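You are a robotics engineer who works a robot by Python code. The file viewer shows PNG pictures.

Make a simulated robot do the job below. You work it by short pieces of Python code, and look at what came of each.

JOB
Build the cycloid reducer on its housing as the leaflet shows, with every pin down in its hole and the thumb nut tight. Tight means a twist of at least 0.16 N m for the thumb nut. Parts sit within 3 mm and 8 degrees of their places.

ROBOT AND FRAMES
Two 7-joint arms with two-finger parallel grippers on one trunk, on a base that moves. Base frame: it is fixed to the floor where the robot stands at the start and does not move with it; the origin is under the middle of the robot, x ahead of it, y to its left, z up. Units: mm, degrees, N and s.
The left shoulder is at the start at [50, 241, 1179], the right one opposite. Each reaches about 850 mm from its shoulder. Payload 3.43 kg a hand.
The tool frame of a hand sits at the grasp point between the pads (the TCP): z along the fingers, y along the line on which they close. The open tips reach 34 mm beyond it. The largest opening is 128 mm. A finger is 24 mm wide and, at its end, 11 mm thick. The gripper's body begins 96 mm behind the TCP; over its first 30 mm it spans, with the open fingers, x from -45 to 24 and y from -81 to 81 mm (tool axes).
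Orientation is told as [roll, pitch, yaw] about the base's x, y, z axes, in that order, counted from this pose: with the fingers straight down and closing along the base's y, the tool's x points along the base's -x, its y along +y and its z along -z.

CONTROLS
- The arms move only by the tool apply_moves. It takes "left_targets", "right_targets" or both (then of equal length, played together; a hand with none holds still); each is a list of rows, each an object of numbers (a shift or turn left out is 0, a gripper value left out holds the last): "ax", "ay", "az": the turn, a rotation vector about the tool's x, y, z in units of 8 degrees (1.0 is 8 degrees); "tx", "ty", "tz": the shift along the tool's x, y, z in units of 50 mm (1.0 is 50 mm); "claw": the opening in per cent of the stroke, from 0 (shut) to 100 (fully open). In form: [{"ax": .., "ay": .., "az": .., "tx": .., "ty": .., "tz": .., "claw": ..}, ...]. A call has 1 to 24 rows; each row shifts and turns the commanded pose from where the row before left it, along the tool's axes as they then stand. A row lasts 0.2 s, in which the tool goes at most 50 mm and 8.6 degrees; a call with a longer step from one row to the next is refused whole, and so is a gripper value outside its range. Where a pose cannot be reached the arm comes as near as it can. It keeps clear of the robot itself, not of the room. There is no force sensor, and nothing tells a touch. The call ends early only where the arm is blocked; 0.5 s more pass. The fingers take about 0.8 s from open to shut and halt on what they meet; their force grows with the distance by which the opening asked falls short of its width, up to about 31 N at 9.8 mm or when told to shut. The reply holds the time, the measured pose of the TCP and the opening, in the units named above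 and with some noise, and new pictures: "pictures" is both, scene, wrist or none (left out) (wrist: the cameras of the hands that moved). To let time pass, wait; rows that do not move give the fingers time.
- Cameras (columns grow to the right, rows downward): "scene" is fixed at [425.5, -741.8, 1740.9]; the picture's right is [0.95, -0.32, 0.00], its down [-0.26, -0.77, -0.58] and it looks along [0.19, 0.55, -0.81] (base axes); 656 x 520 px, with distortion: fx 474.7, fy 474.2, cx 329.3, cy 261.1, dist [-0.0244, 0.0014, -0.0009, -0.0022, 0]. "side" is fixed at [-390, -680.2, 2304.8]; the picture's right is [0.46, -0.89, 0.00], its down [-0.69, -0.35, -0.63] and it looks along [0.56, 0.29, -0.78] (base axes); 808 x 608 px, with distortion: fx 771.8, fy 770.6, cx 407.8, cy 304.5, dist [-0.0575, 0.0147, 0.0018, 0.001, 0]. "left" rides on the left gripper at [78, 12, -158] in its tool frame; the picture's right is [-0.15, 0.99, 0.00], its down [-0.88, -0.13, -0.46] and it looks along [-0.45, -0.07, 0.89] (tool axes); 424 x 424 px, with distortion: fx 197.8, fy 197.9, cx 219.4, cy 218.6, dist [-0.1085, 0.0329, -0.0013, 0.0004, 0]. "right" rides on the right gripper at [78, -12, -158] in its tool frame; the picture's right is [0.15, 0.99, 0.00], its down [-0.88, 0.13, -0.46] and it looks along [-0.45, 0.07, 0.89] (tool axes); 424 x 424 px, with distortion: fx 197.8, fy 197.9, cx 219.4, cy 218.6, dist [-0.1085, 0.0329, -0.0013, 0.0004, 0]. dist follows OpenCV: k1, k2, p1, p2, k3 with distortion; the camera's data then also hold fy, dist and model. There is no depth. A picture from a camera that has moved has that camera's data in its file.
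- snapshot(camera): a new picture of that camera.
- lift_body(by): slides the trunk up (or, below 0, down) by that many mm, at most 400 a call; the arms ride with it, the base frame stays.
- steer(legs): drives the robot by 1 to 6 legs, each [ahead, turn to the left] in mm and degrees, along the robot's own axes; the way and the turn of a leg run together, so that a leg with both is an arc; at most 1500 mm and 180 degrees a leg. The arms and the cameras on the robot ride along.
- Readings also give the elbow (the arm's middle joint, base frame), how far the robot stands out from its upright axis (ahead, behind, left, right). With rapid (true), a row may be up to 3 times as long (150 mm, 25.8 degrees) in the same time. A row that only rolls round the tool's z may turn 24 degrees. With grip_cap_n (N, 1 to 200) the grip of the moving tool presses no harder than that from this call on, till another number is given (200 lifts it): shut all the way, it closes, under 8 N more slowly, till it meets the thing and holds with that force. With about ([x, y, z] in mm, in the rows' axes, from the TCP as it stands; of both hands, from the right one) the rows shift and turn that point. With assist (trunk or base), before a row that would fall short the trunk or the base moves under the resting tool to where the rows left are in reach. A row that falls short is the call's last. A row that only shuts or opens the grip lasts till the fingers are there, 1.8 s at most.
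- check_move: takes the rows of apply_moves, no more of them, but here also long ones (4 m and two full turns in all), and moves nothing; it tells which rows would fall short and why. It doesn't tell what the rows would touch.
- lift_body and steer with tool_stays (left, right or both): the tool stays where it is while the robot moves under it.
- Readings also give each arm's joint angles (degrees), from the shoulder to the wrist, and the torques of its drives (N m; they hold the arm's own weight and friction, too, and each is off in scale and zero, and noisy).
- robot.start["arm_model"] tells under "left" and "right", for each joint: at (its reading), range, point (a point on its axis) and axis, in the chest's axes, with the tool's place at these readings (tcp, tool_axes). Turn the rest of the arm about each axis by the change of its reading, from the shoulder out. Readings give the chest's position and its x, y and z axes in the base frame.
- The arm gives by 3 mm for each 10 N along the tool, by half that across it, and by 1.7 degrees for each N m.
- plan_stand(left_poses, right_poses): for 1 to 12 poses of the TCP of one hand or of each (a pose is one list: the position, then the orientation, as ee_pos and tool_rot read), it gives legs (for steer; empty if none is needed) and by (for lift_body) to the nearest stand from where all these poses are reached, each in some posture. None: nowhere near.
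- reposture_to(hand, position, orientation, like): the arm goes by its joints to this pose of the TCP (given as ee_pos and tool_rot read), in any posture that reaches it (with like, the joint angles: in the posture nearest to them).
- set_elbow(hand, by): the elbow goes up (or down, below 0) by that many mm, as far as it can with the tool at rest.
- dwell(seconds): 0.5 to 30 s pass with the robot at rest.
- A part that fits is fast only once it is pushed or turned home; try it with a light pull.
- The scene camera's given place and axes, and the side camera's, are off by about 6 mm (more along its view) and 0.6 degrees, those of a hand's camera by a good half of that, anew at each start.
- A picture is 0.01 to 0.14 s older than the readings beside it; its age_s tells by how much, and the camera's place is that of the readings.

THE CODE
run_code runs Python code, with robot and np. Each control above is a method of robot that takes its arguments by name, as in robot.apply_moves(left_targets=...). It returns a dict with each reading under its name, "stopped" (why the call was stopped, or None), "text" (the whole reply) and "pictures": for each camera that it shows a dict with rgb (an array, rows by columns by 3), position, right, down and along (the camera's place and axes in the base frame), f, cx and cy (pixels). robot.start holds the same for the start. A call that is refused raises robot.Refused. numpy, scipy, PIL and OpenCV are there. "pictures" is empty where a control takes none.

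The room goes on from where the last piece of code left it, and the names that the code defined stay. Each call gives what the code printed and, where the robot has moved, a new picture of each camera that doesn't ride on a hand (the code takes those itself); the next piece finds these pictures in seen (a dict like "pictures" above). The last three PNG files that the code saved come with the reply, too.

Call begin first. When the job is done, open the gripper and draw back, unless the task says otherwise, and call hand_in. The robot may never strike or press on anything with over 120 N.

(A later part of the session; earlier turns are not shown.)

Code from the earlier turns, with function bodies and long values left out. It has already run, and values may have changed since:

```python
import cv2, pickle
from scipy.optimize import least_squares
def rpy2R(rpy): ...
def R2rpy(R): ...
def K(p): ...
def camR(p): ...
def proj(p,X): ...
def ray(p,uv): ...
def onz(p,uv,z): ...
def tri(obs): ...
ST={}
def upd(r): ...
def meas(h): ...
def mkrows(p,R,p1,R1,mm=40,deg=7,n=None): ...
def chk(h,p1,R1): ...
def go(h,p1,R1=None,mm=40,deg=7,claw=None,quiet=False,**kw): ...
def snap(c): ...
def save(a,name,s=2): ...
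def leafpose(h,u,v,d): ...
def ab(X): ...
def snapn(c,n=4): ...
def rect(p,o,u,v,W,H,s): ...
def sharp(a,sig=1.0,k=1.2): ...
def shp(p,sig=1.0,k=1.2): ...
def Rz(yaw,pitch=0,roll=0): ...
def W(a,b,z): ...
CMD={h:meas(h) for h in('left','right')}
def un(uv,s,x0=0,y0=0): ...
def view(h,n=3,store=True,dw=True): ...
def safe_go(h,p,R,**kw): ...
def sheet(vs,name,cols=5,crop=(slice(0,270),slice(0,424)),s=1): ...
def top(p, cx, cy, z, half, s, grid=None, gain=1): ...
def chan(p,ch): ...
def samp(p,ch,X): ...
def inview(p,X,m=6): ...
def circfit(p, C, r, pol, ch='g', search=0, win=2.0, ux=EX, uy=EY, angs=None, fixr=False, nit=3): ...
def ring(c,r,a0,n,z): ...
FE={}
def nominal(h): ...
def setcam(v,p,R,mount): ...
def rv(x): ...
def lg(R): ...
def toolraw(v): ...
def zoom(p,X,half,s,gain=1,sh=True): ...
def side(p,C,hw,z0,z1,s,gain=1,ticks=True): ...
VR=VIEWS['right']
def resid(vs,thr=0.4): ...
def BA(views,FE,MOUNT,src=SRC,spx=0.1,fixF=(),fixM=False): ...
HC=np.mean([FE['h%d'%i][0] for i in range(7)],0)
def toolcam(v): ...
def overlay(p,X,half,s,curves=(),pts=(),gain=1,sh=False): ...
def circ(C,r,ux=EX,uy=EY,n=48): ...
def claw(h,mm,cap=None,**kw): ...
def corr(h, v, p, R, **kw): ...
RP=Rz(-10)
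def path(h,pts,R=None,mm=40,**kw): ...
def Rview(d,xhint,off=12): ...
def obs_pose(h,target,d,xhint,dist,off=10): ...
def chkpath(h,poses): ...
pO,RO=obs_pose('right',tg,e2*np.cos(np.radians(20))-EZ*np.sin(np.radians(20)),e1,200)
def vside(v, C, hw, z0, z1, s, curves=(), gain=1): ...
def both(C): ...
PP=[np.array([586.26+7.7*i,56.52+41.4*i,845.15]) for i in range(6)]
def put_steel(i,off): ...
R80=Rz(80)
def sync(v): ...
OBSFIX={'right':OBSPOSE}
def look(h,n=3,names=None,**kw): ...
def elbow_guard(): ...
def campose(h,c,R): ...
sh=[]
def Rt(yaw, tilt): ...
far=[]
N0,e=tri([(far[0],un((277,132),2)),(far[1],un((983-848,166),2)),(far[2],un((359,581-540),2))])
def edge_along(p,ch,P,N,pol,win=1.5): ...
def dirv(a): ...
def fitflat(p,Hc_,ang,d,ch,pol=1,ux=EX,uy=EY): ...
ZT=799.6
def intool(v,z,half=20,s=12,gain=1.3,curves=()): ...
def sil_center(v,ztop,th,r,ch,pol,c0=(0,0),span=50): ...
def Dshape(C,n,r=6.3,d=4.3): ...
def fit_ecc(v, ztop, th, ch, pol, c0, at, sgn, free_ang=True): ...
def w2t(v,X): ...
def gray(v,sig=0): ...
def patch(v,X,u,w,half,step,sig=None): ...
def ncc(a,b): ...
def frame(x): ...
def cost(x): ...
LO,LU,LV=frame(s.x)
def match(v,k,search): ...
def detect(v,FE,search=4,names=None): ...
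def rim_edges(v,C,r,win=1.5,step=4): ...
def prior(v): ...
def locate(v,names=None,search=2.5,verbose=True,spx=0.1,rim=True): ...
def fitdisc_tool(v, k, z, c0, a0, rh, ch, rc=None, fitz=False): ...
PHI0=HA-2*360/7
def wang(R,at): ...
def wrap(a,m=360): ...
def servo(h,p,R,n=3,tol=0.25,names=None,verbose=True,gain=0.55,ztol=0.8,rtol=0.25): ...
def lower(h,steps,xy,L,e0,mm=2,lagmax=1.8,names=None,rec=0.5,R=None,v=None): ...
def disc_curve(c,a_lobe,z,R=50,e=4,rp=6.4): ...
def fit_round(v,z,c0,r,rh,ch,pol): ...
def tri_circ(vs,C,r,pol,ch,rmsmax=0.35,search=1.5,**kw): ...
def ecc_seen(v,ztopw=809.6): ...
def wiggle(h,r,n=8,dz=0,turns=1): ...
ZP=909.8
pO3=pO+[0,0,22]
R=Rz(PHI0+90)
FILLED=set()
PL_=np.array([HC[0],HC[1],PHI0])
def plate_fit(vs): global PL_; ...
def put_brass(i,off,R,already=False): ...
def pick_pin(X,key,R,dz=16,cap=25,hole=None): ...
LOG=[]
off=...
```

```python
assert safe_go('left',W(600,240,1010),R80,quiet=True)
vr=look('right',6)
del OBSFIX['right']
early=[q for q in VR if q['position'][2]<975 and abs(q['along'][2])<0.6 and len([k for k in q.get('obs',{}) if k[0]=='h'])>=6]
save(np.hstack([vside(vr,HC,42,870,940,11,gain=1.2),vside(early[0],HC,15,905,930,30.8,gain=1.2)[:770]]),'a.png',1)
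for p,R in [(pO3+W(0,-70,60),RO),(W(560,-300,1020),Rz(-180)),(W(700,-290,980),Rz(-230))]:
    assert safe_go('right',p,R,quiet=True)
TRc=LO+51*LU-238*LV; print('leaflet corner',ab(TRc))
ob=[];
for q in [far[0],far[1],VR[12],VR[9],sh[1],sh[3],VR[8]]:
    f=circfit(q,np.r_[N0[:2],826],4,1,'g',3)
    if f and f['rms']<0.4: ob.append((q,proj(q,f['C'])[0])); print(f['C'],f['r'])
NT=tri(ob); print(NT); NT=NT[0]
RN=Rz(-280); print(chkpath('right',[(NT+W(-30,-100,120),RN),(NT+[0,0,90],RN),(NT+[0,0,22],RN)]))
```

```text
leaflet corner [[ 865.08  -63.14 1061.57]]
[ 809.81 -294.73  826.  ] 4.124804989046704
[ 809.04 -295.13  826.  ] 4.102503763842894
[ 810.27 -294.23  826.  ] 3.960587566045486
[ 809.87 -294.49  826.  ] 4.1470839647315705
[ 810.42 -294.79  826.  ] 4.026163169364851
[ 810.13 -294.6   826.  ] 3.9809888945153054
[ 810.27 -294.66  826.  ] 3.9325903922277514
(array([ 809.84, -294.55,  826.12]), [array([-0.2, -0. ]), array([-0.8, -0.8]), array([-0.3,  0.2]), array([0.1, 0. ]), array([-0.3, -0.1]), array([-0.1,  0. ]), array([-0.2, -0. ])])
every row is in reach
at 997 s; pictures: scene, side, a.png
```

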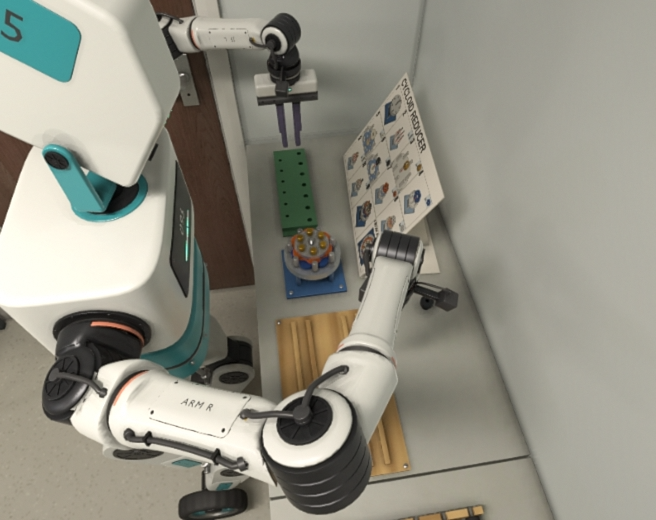

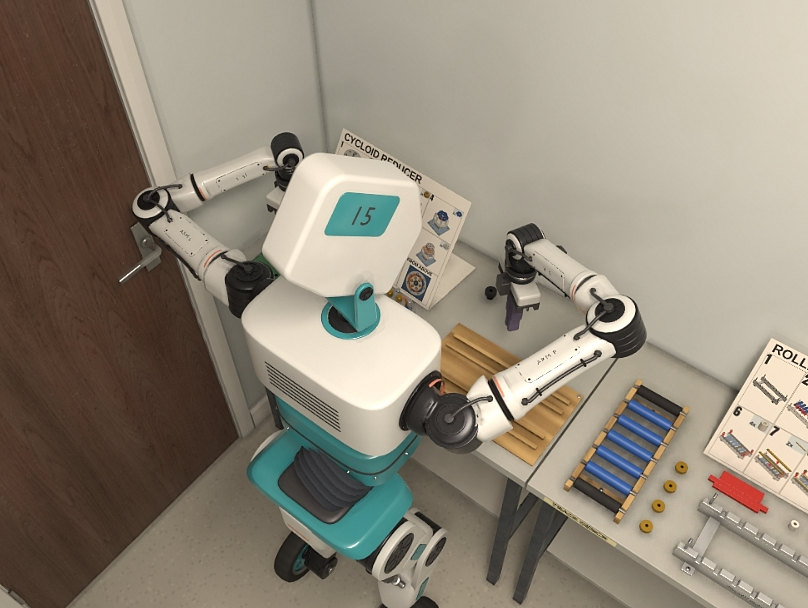

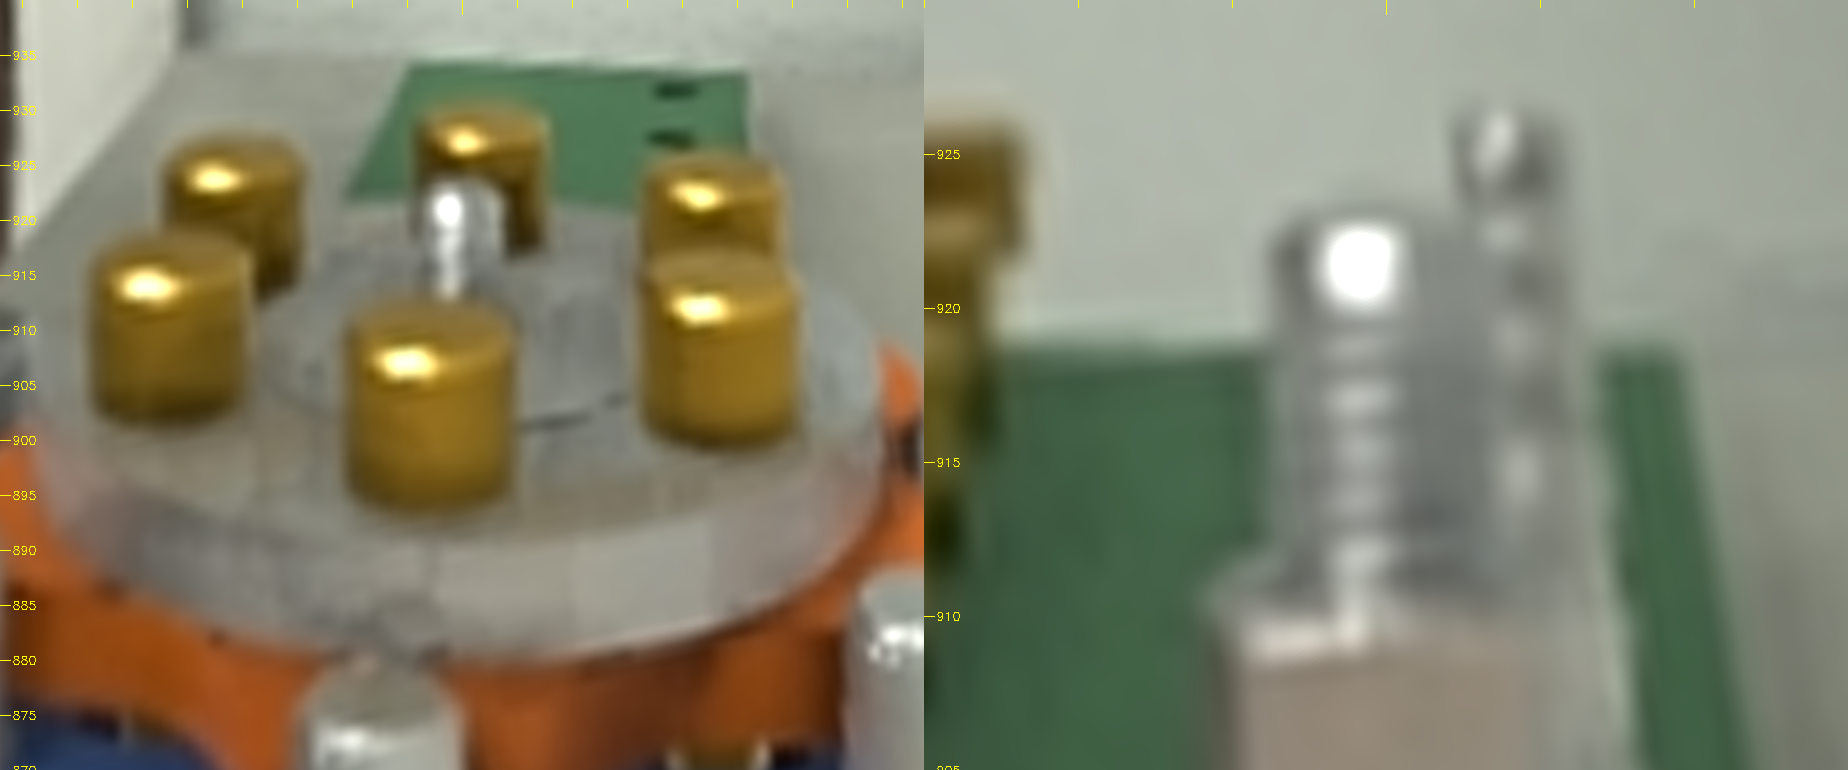

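```python
print('wall line',ab(onz(far[1],[un((1420-848,5),2),un((1610-848,42),2)],ZT)))
claw('right',44,cap=200)
assert safe_go('right',NT+W(-30,-110,130),RN,quiet=True)
assert safe_go('right',NT+W(0,-45,60),RN,quiet=True)
print(ST['right_joint angles'],ab(np.array(ST['right_elbow'])))
FE['n']=[NT.copy(),4.03,1,'g']
v=sync(look('right')); vl=view('left')
s1=snap('scene'); s2=snap('side')
save(np.hstack([s1['rgb'][150:350,340:540],s2['rgb'][160:360,420:620]]),'a.png',4)
save(v,'b.png',2)
```

```text
wall line [[ 957.5  -383.7   799.6 ]
 [ 957.37 -492.63  799.6 ]]
right opening 43.7 None
[93.8, -4.9, -118.7, 39.2, -64.3, 75.7, 129.2] [[ 610.92 -363.03 1190.1 ]]
loc n=1 rim=0 med 0.03 tool [ 801.76 -336.74  885.87] -cmd [-0.26  2.13 -0.25] [-0.08  0.24 -0.1 ] -prior [ 0.96 -0.78 -0.37]
at 1003 s; pictures: scene, side, a.png, b.png
```

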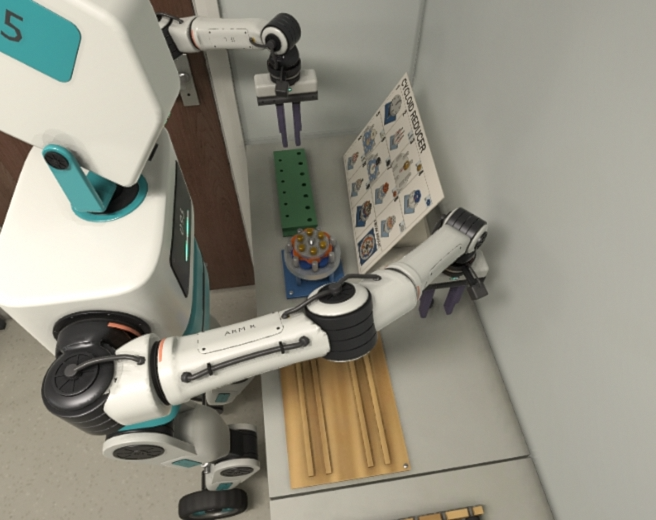

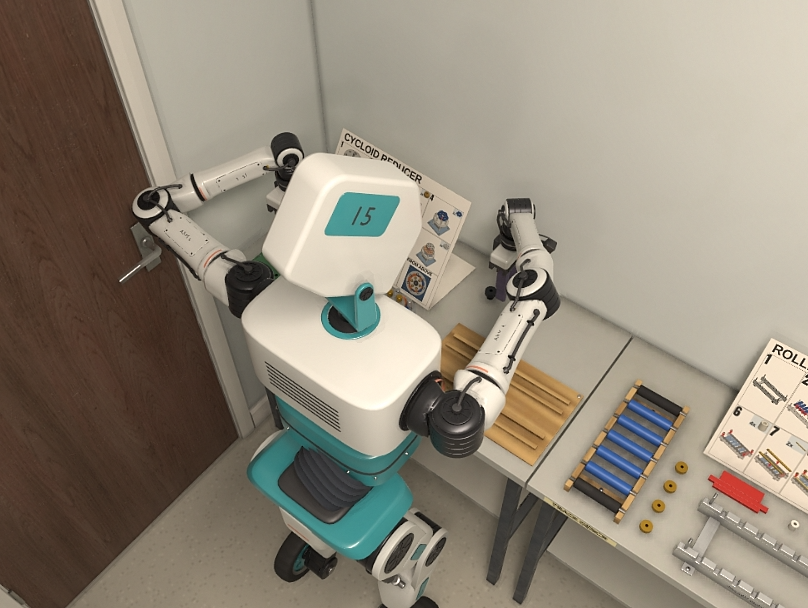

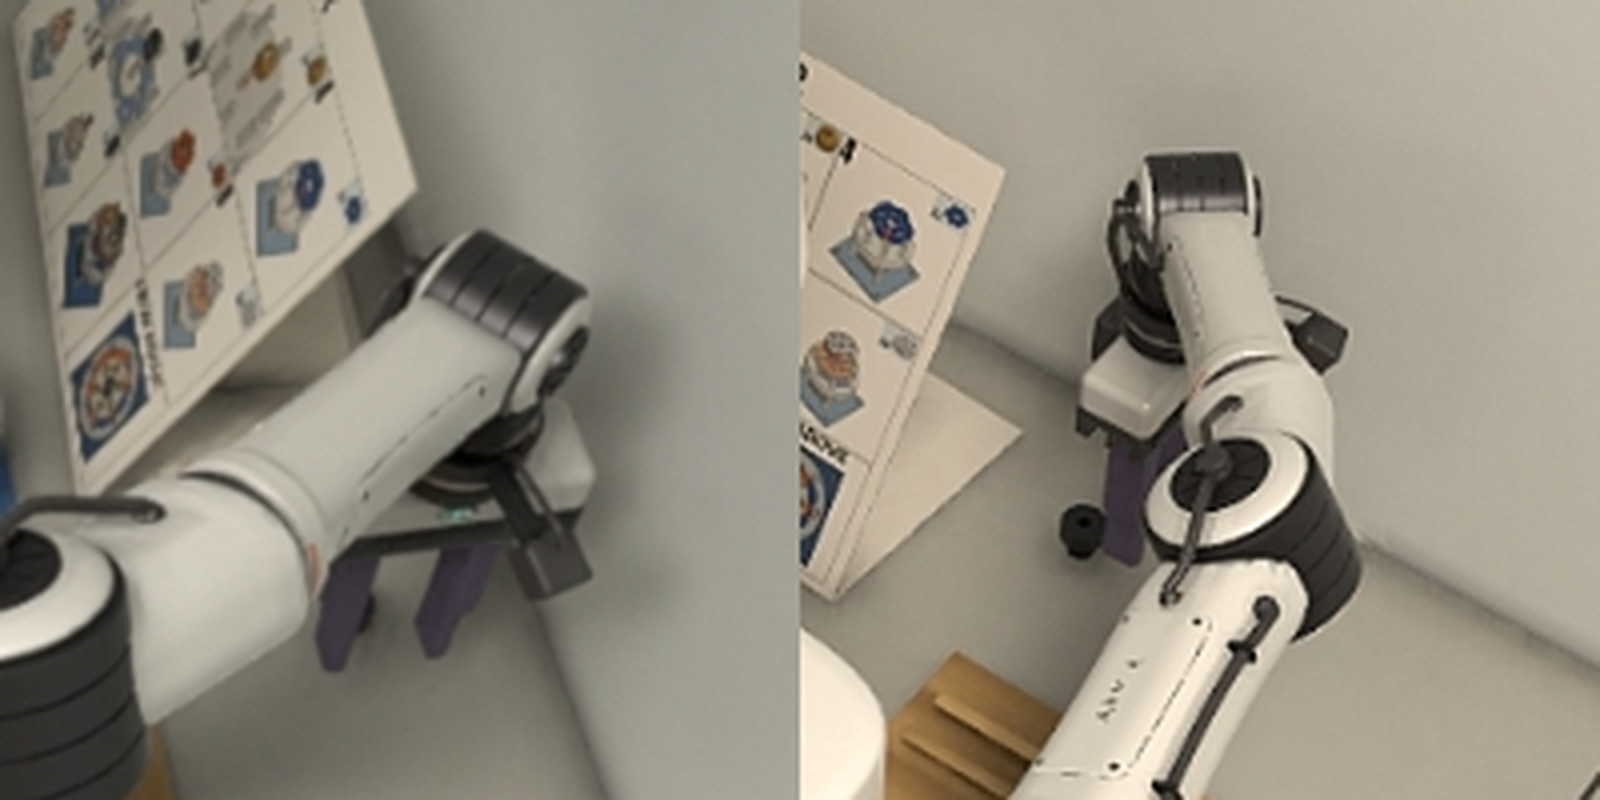

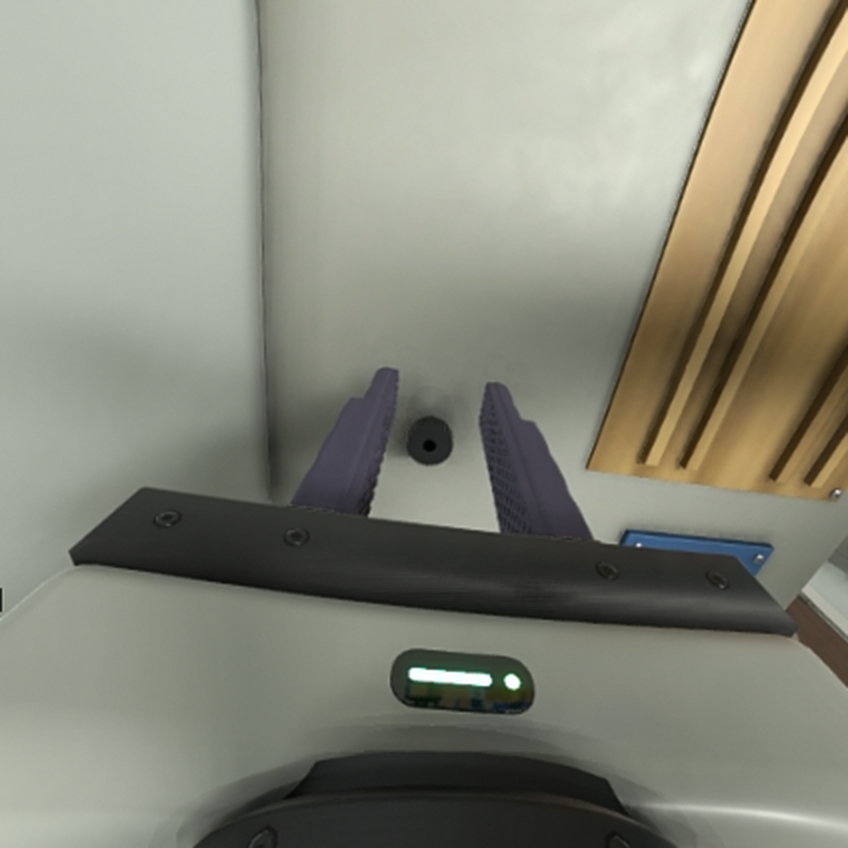

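```python
T=np.r_[NT[:2],848.6]
go('right',T+[0,0,22],RN,mm=12,quiet=True)
v=sync(look('right')); go('right',T+[0,0,0.5],RN,mm=6,quiet=True)
v=servo('right',T,RN,n=5,tol=0.5,ztol=0.7,rtol=0.4); print(list(v['obs']),v['meas'][0],toolraw(v)[0])
s2=snap('side'); 
FE.pop('n')
claw('right',0,cap=25)
v1=look('right',4,verbose=False); zt=v['tool'][0][2]-NT[2]
def nut_in_tool(v,zt):
    c=toolcam(v); h=circfit(c,[0,0,zt],4.03,1,'g',2); o=circfit(c,np.r_[h['C'][:2],zt+0.5],15,1,'g',0,win=1.5,angs=np.arange(125,236,5),fixr=True)
    print(' nut hole',h['C'],'r %.2f rms %.2f'%(h['r'],h['rms']),'far edge',o and o['C']); return h['C']
nc=nut_in_tool(v1,zt)
path('right',[(CMD['right'][0]+[0,0,10],5),(CMD['right'][0]+W(-20,-100,60),20)])
v2=look('right',5); nc=nut_in_tool(v2,zt); print(ST['right_opening'],zt)
save(np.hstack([intool(v2,zt,22,18,2,[circ(nc,4),circ(nc,15)]),cv2.resize(s2['rgb'][160:358,420:618],(792,792),interpolation=cv2.INTER_CUBIC)]),'a.png',1)
```

```text
loc n=1 rim=0 med 0.01 tool [ 810.51 -295.91  871.33] -cmd [ 0.67 -1.36  0.73] [-0.12  0.17 -0.07] -prior [ 0.45 -0.45 -0.16]
 servo it3 n=1 rim=0 err [-0.07  0.06 -0.63] [ 0.14 -0.06 -0.04] tool-cmd [ 0.08 -0.41 -0.88]
['n'] [ 811.  -293.8  847.6] [ 809.44 -294.03  848.84]
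right opening 29.0 None
 nut hole [ 0.11 -0.2  21.85] r 4.14 rms 0.11 far edge [ 0.35 -0.24 22.35]
no features
 nut hole [-0.17 -0.12 21.85] r 3.87 rms 0.46 far edge [ 0.53 -0.18 22.35]
29.0 21.847833378695555
at 1014 s; pictures: scene, side, a.png
```

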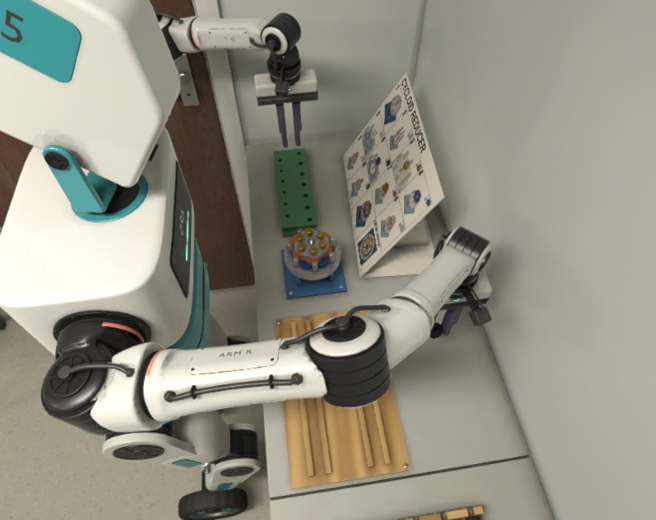

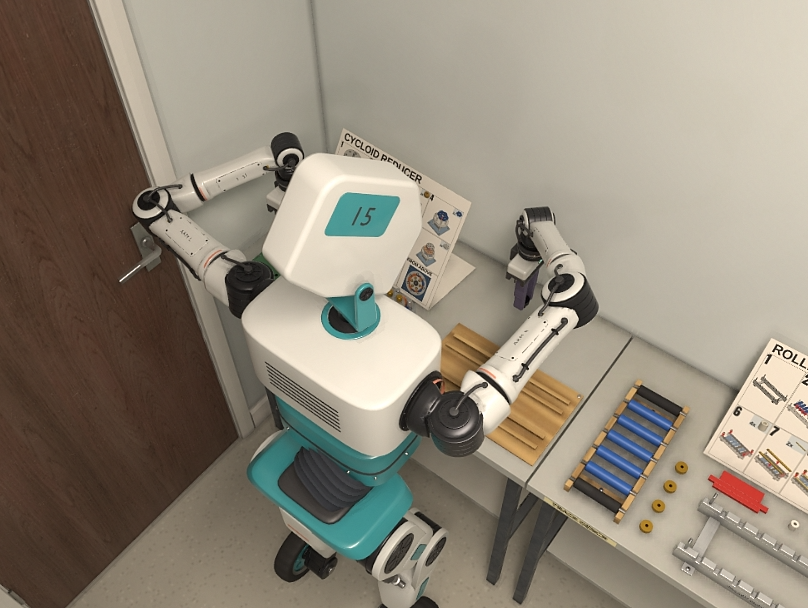

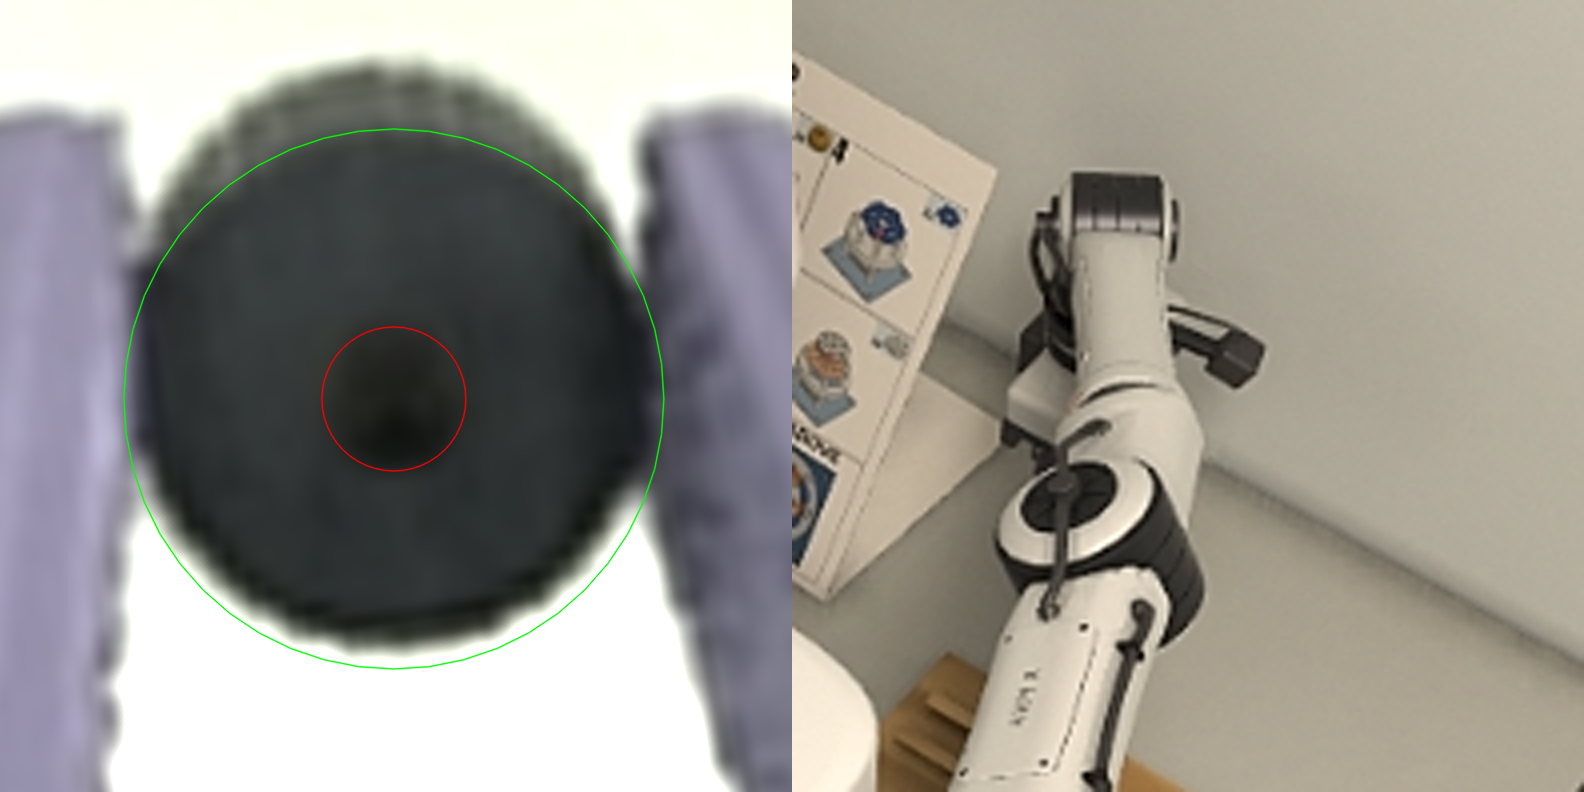

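```python
nc=np.array([0.2,-0.2,0]); L=48.3
for p,yaw in[(W(720,-270,1000),-240),(W(660,-230,1010),-160),(W(630,-150,1010),-80),(np.r_[HC[:2],1010],-20)]:
    assert safe_go('right',p,Rz(yaw),quiet=True); print(ST['right_joint angles'])
YAW=-20-(-165-ST['right_joint angles'][6]); print(YAW)
YAW=min(YAW,75)
def ntcp(yaw,z): return np.r_[(HC-Rz(yaw)@nc)[:2],z]
assert safe_go('right',ntcp(YAW,1000),Rz(YAW),quiet=True); print(ST['right_joint angles'],ab(np.array(ST['right_elbow'])))
v=sync(look('right')); go('right',ntcp(YAW,927+L),mm=8,quiet=True)
v=servo('right',ntcp(YAW,925.5+L),Rz(YAW),n=8,tol=0.35,rtol=0.3,ztol=1.0); e0=v['tool'][0]-v['cmd'][0]; print(list(v['obs']),ST['right_joint angles'],ST['right_joint torques'])
save(v['rgb'][:280],'a.png',3)
```

```text
[116.8, 25.2, -114.8, 95.7, -66.7, 75.8, 112.0]
[112.8, 23.9, -104.1, 105.4, -71.0, 80.6, 46.9]
[106.9, 11.5, -95.5, 101.2, -74.3, 85.0, -22.4]
[102.4, -13.7, -90.2, 77.2, -77.6, 89.4, -79.6]
65.4
[97.9, -13.6, -87.6, 78.1, -82.5, 91.9, -164.2] [[ 601.04 -316.23 1220.9 ]]
loc n=10 rim=49 med 0.10 tool [ 598.62 -118.34  999.17] -cmd [-0.78 -0.53 -0.83] [0.2  0.07 0.16] -prior [-0.25  0.24 -0.24]
 servo it2 n=9 rim=42 err [0.04 0.23 0.14] [-0.24  0.24  0.09] tool-cmd [ 0.51  0.18 -0.46]
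['r0', 'L0', 'L1', 'L2', 'L3', 'L4', 'L7', 'L13', 'L14'] [95.6, -14.2, -90.0, 77.8, -84.2, 90.1, -164.1] [12.54, 1.8, 6.88, -0.88, 0.01, 0.09, -0.02]
at 1031 s; pictures: scene, side, a.png
```

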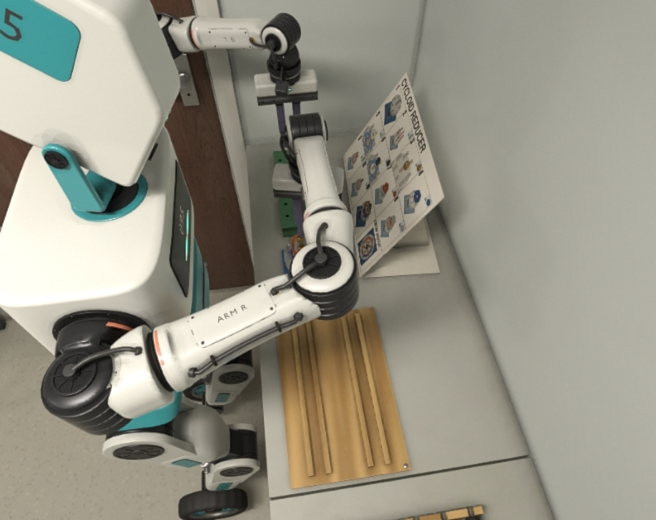

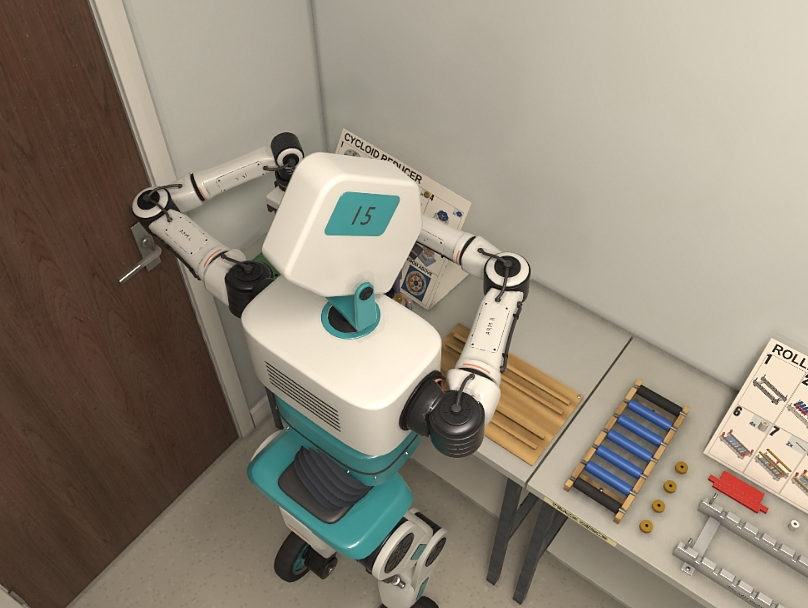

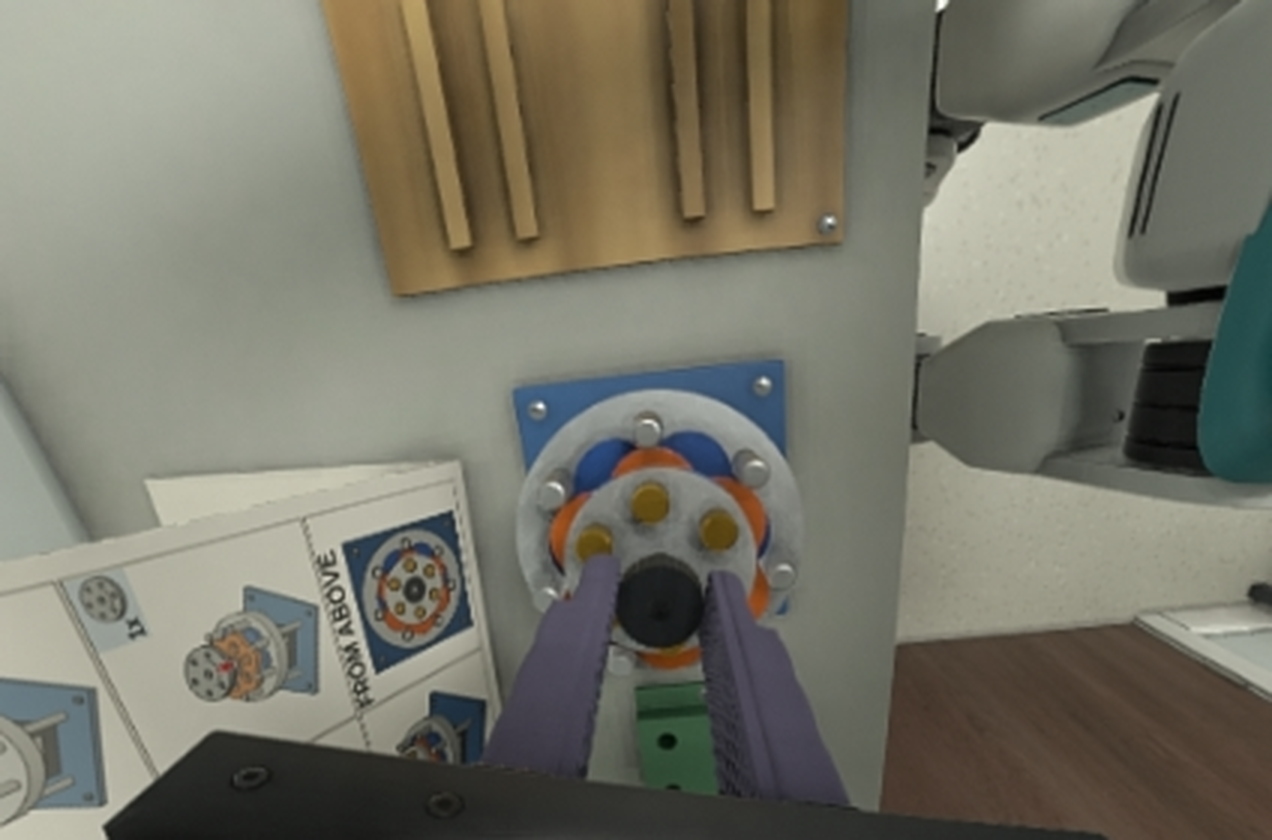

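```python
xy=ntcp(YAW,0)[:2]
v,lag=lower('right',[2,1.5,1.5,1.5,1.5,1.5],xy,L,e0,R=Rz(YAW),v=v,rec=0.3,lagmax=1.4); print(ST['right_joint torques'])
```

```text
n=9 bottom z 923.9 lag 0.2 xy err [0.17 0.3 ] rot [-0.27  0.21  0.09] open 29.0
  n=9 bottom z 922.6 lag 0.5 xy err [0.14 0.32] rot [-0.28  0.2   0.11] open 29.0
  n=9 bottom z 920.5 lag -0.1 xy err [0.14 0.26] rot [-0.25  0.15  0.11] open 29.0
  n=9 bottom z 919.4 lag 0.3 xy err [0.23 0.36] rot [-0.27  0.21  0.1 ] open 29.0
  n=9 bottom z 917.5 lag -0.1 xy err [0.45 0.23] rot [-0.28  0.27  0.11] open 29.0
  n=9 bottom z 916.1 lag -0.0 xy err [0.02 0.06] rot [-0.11  0.2   0.1 ] open 29.3
[12.9, 2.5, 6.45, -0.85, -0.24, 0.63, 0.01]
at 1037 s; pictures: scene, side
```

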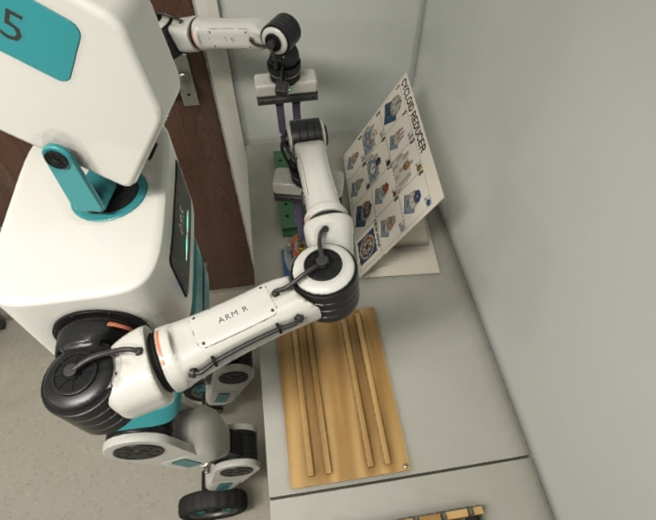

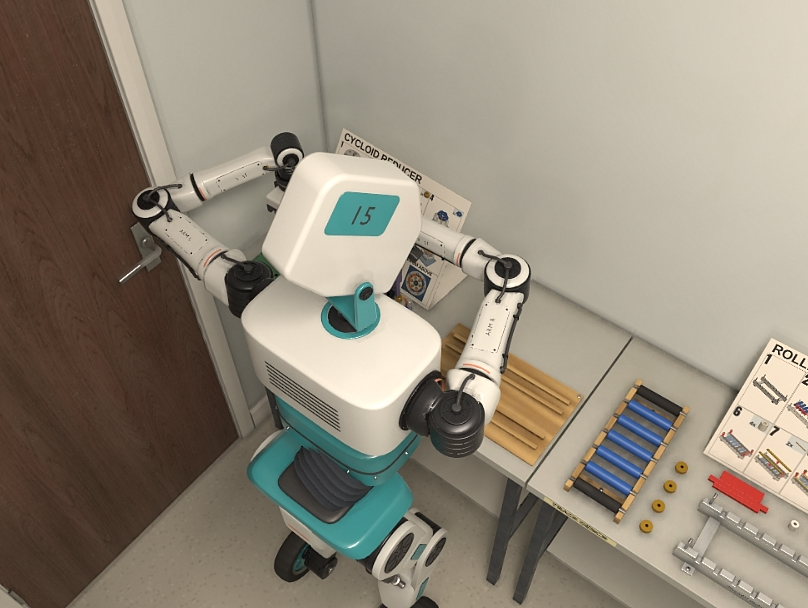

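```python
nut_in_tool(v,zt)
v,lag=lower('right',[1.5,1.5,1,1,1],xy,L,e0,R=Rz(YAW),v=v,rec=0.3,lagmax=1.3); print(ST['right_joint torques'])
nut_in_tool(v,zt)
save(intool(v,zt,30,12,1.6,[circ(nc+[0,0,zt],4),circ(nc+[0,0,zt],14.6)]),'a.png',1)
```

```text
nut hole [-0.89 -0.08 21.85] r 3.24 rms 0.43 far edge [ 0.42 -0.18 22.35]
  n=9 bottom z 916.1 lag 1.4 xy err [0.04 0.05] rot [-0.14  0.22  0.11] open 29.3
  RESISTS
[12.37, 2.69, 5.73, -1.43, -0.65, 0.26, 0.0]
 nut hole [-0.92  0.03 21.85] r 3.17 rms 0.47 far edge [ 0.39 -0.14 22.35]
at 1038 s; pictures: scene, side, a.png
```

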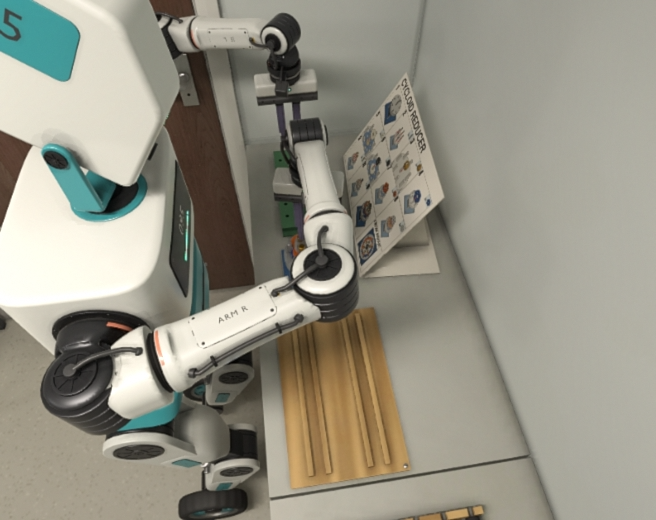

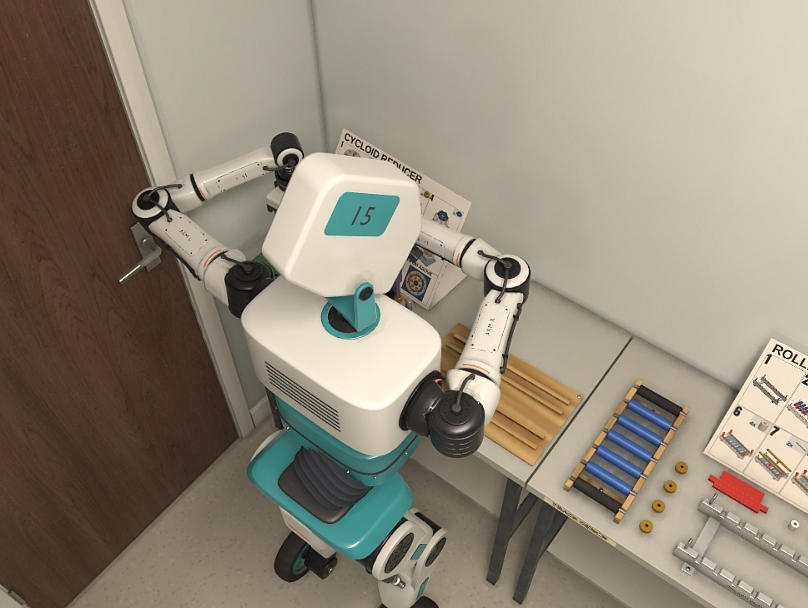

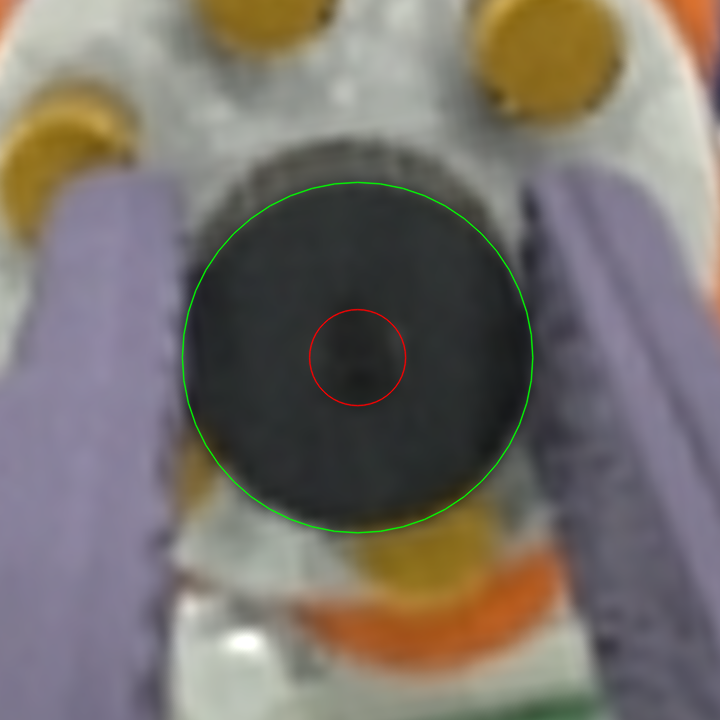

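```python
TURN=0
def tq(n=4):
    a=[]
    for i in range(n): upd(robot.dwell(seconds=0.5)); a.append(ST['right_joint torques'][6])
    return np.mean(a)
def turn(deg,dz=0,d=(0,0),step=8):
    return go('right',CMD['right'][0]+np.r_[d,-dz],CMD['right'][1]@rv([0,0,deg]),deg=step,quiet=True)
def status():
    global v
    t=tq(); v=locate(view('right',2,dw=False),verbose=False)
    lag=(v['tool'][0]-v['cmd'][0]-e0)[2]; ax=v['tool'][0]+v['tool'][1]@nc
    print('turn %d j7 %.1f tq %.3f n=%d/%d z %.2f lag %.1f'%(TURN,ST['right_joint angles'][6],t,len(v['obs']),v['nrim'],v['tool'][0][2]-L,lag),'xy',ax[:2]-HC[:2],'rot',lg(v['tool'][1]@v['cmd'][1].T),'open',ST['right_opening'])
    return t,lag,ax[:2]-HC[:2]
t,lag,d=status()
for i in range(8):
    if ST['right_joint angles'][6]>128: break
    turn(40,dz=float(np.clip(1.3-lag,0,0.6))); TURN+=40
    t,lag,d=status()
    if abs(t)>0.25: break
```

```text
turn 0 j7 -164.1 tq 0.012 n=9/41 z 916.07 lag 1.4 xy [0.03 0.06] rot [0.07 0.23 0.1 ] open 29.3
turn 40 j7 -123.8 tq 0.008 n=7/37 z 915.92 lag 1.3 xy [-0.08  0.15] rot [ 0.08  0.1  -0.06] open 29.3
turn 80 j7 -84.2 tq 0.050 n=12/57 z 915.82 lag 1.2 xy [0.04 0.11] rot [0.18 0.17 0.14] open 29.3
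turn 120 j7 -44.2 tq 0.068 n=14/54 z 915.51 lag 1.0 xy [-0.1  -0.04] rot [ 0.14 -0.11  0.07] open 29.3
turn 160 j7 -4.6 tq 0.038 n=14/57 z 915.43 lag 1.2 xy [0.07 0.06] rot [0.1  0.06 0.08] open 29.3
turn 200 j7 35.0 tq 0.058 n=12/51 z 915.29 lag 1.2 xy [ 0.16 -0.04] rot [ 0.23  0.12 -0.09] open 29.3
turn 240 j7 74.3 tq 0.033 n=16/56 z 915.04 lag 1.0 xy [-0.02 -0.14] rot [ 0.32  0.05 -0.02] open 29.3
turn 280 j7 113.7 tq 0.043 n=24/47 z 915.09 lag 1.3 xy [ 0.05 -0.24] rot [ 0.31  0.09 -0.14] open 29.3
turn 320 j7 152.0 tq -0.025 n=11/52 z 914.84 lag 1.1 xy [ 0.1  -0.04] rot [0.24 0.12 0.12] open 29.3
at 1067 s; pictures: scene, side
```

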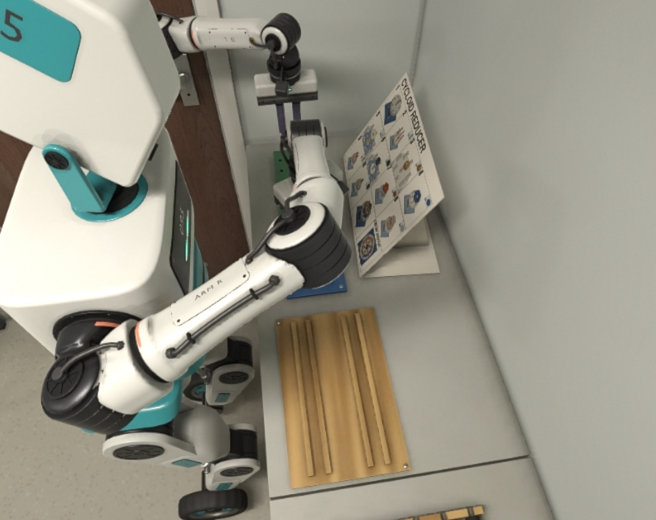

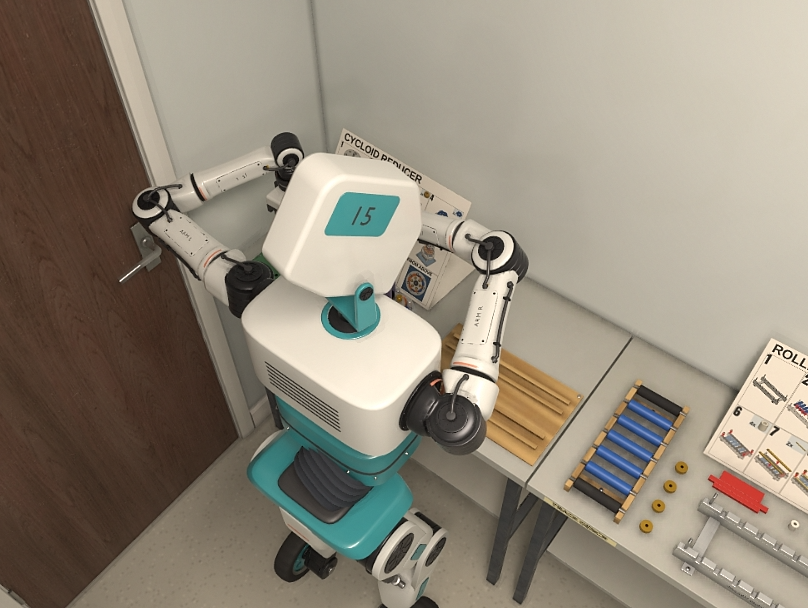

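```python
ZN=v['tool'][0][2]-L   # nut bottom
def regrip(cap=25):
    global e0,L,v,nc
    lag=(v['tool'][0]-v['cmd'][0]-e0)[2]
    go('right',CMD['right'][0]+[0,0,max(lag-0.2,0)],quiet=True)
    claw('right',42)
    back=ST['right_joint angles'][6]+160
    n=int(np.ceil(back/80))
    for i in range(n): turn(-back/n)
    yaw=R2rpy(CMD['right'][1])[2]
    v=sync(look('right',2,verbose=False)); T=np.r_[HC[:2]-(Rz(yaw)@[0,-0.2,0])[:2],ZN+48.5]
    v=servo('right',T,Rz(yaw),n=4,tol=0.45,ztol=0.6,rtol=0.35)
    claw('right',0,cap=cap)
    v=look('right',2,verbose=False); e0=v['tool'][0]-v['cmd'][0]; L=v['tool'][0][2]-ZN; nc=(v['tool'][1].T@(HC-v['tool'][0]))*[1,1,0]
    nc=(v['tool'][1].T@np.r_[(HC-v['tool'][0])[:2],0])*[1,1,0]; print(' regrip L %.1f nc'%L,nc,ST['right_joint angles'])
def stroke(chunk=80):
    global TURN,ZN
    t,lag,d=status()
    while True:
        room=155-ST['right_joint angles'][6]
        if room<12: return False
        c=min(chunk if ZN>910.9 else 15,room)
        turn(c,dz=float(np.clip(0.5-lag,-0.3,0.4)+c/360*1.45)); TURN+=c
        t,lag,d=status(); ZN=v['tool'][0][2]-L
        if abs(t)>0.17: return True
for k in range(2):
    regrip()
    if stroke(): break
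```

```text
right opening 42.3 None
 servo it3 n=8 rim=41 err [ 0.07  0.43 -0.03] [ 0.13 -0.14 -0.19] tool-cmd [ 0.06  0.39 -0.51]
right opening 28.9 None
 regrip L 48.4 nc [ 0.36 -0.39 -0.  ] [94.9, -13.8, -91.1, 78.6, -85.0, 88.6, -155.4]
turn 320 j7 -155.4 tq 0.000 n=9/41 z 914.81 lag -0.0 xy [0.02 0.01] rot [ 0.09 -0.28  0.03] open 28.9
turn 400 j7 -75.8 tq 0.050 n=12/54 z 914.73 lag 0.6 xy [ 0.08 -0.21] rot [ 0.06 -0.13  0.12] open 28.9
turn 480 j7 3.7 tq 0.048 n=14/54 z 914.28 lag 0.4 xy [-0.15  0.05] rot [-0.14 -0.01  0.08] open 28.9
turn 560 j7 82.5 tq -0.007 n=17/51 z 914.13 lag 0.7 xy [0.08 0.1 ] rot [0.11 0.19 0.15] open 28.7
turn 632 j7 153.0 tq -0.000 n=11/50 z 913.65 lag 0.3 xy [0.17 0.02] rot [0.14 0.04 0.37] open 28.7
right opening 41.5 None
 servo it4 n=7 rim=35 err [-0.36 -0.36 -0.58] [-0.21 -0.13 -0.05] tool-cmd [-0.75 -0.84 -1.07]
right opening 28.9 None
 regrip L 48.8 nc [ 0.25 -0.11  0.  ] [94.4, -14.0, -91.0, 78.1, -85.1, 88.9, -156.1]
turn 632 j7 -156.1 tq 0.003 n=8/41 z 913.69 lag 0.0 xy [-0.01 -0.02] rot [-0.09  0.31  0.4 ] open 28.9
turn 712 j7 -75.8 tq 0.055 n=12/55 z 913.62 lag 0.7 xy [-0.12  0.18] rot [ 0.01 -0.06  0.2 ] open 28.8
turn 792 j7 3.7 tq -0.025 n=14/58 z 913.18 lag 0.4 xy [ 0.2  -0.14] rot [0.04 0.03 0.41] open 28.8
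turn 872 j7 82.3 tq 0.005 n=18/52 z 912.92 lag 0.6 xy [-0.08 -0.09] rot [-0.11  0.1   0.39] open 28.8
turn 945 j7 153.2 tq -0.015 n=11/52 z 912.65 lag 0.5 xy [-0.08 -0.08] rot [0.02 0.11 0.42] open 28.8
at 1142 s; pictures: scene, side
```

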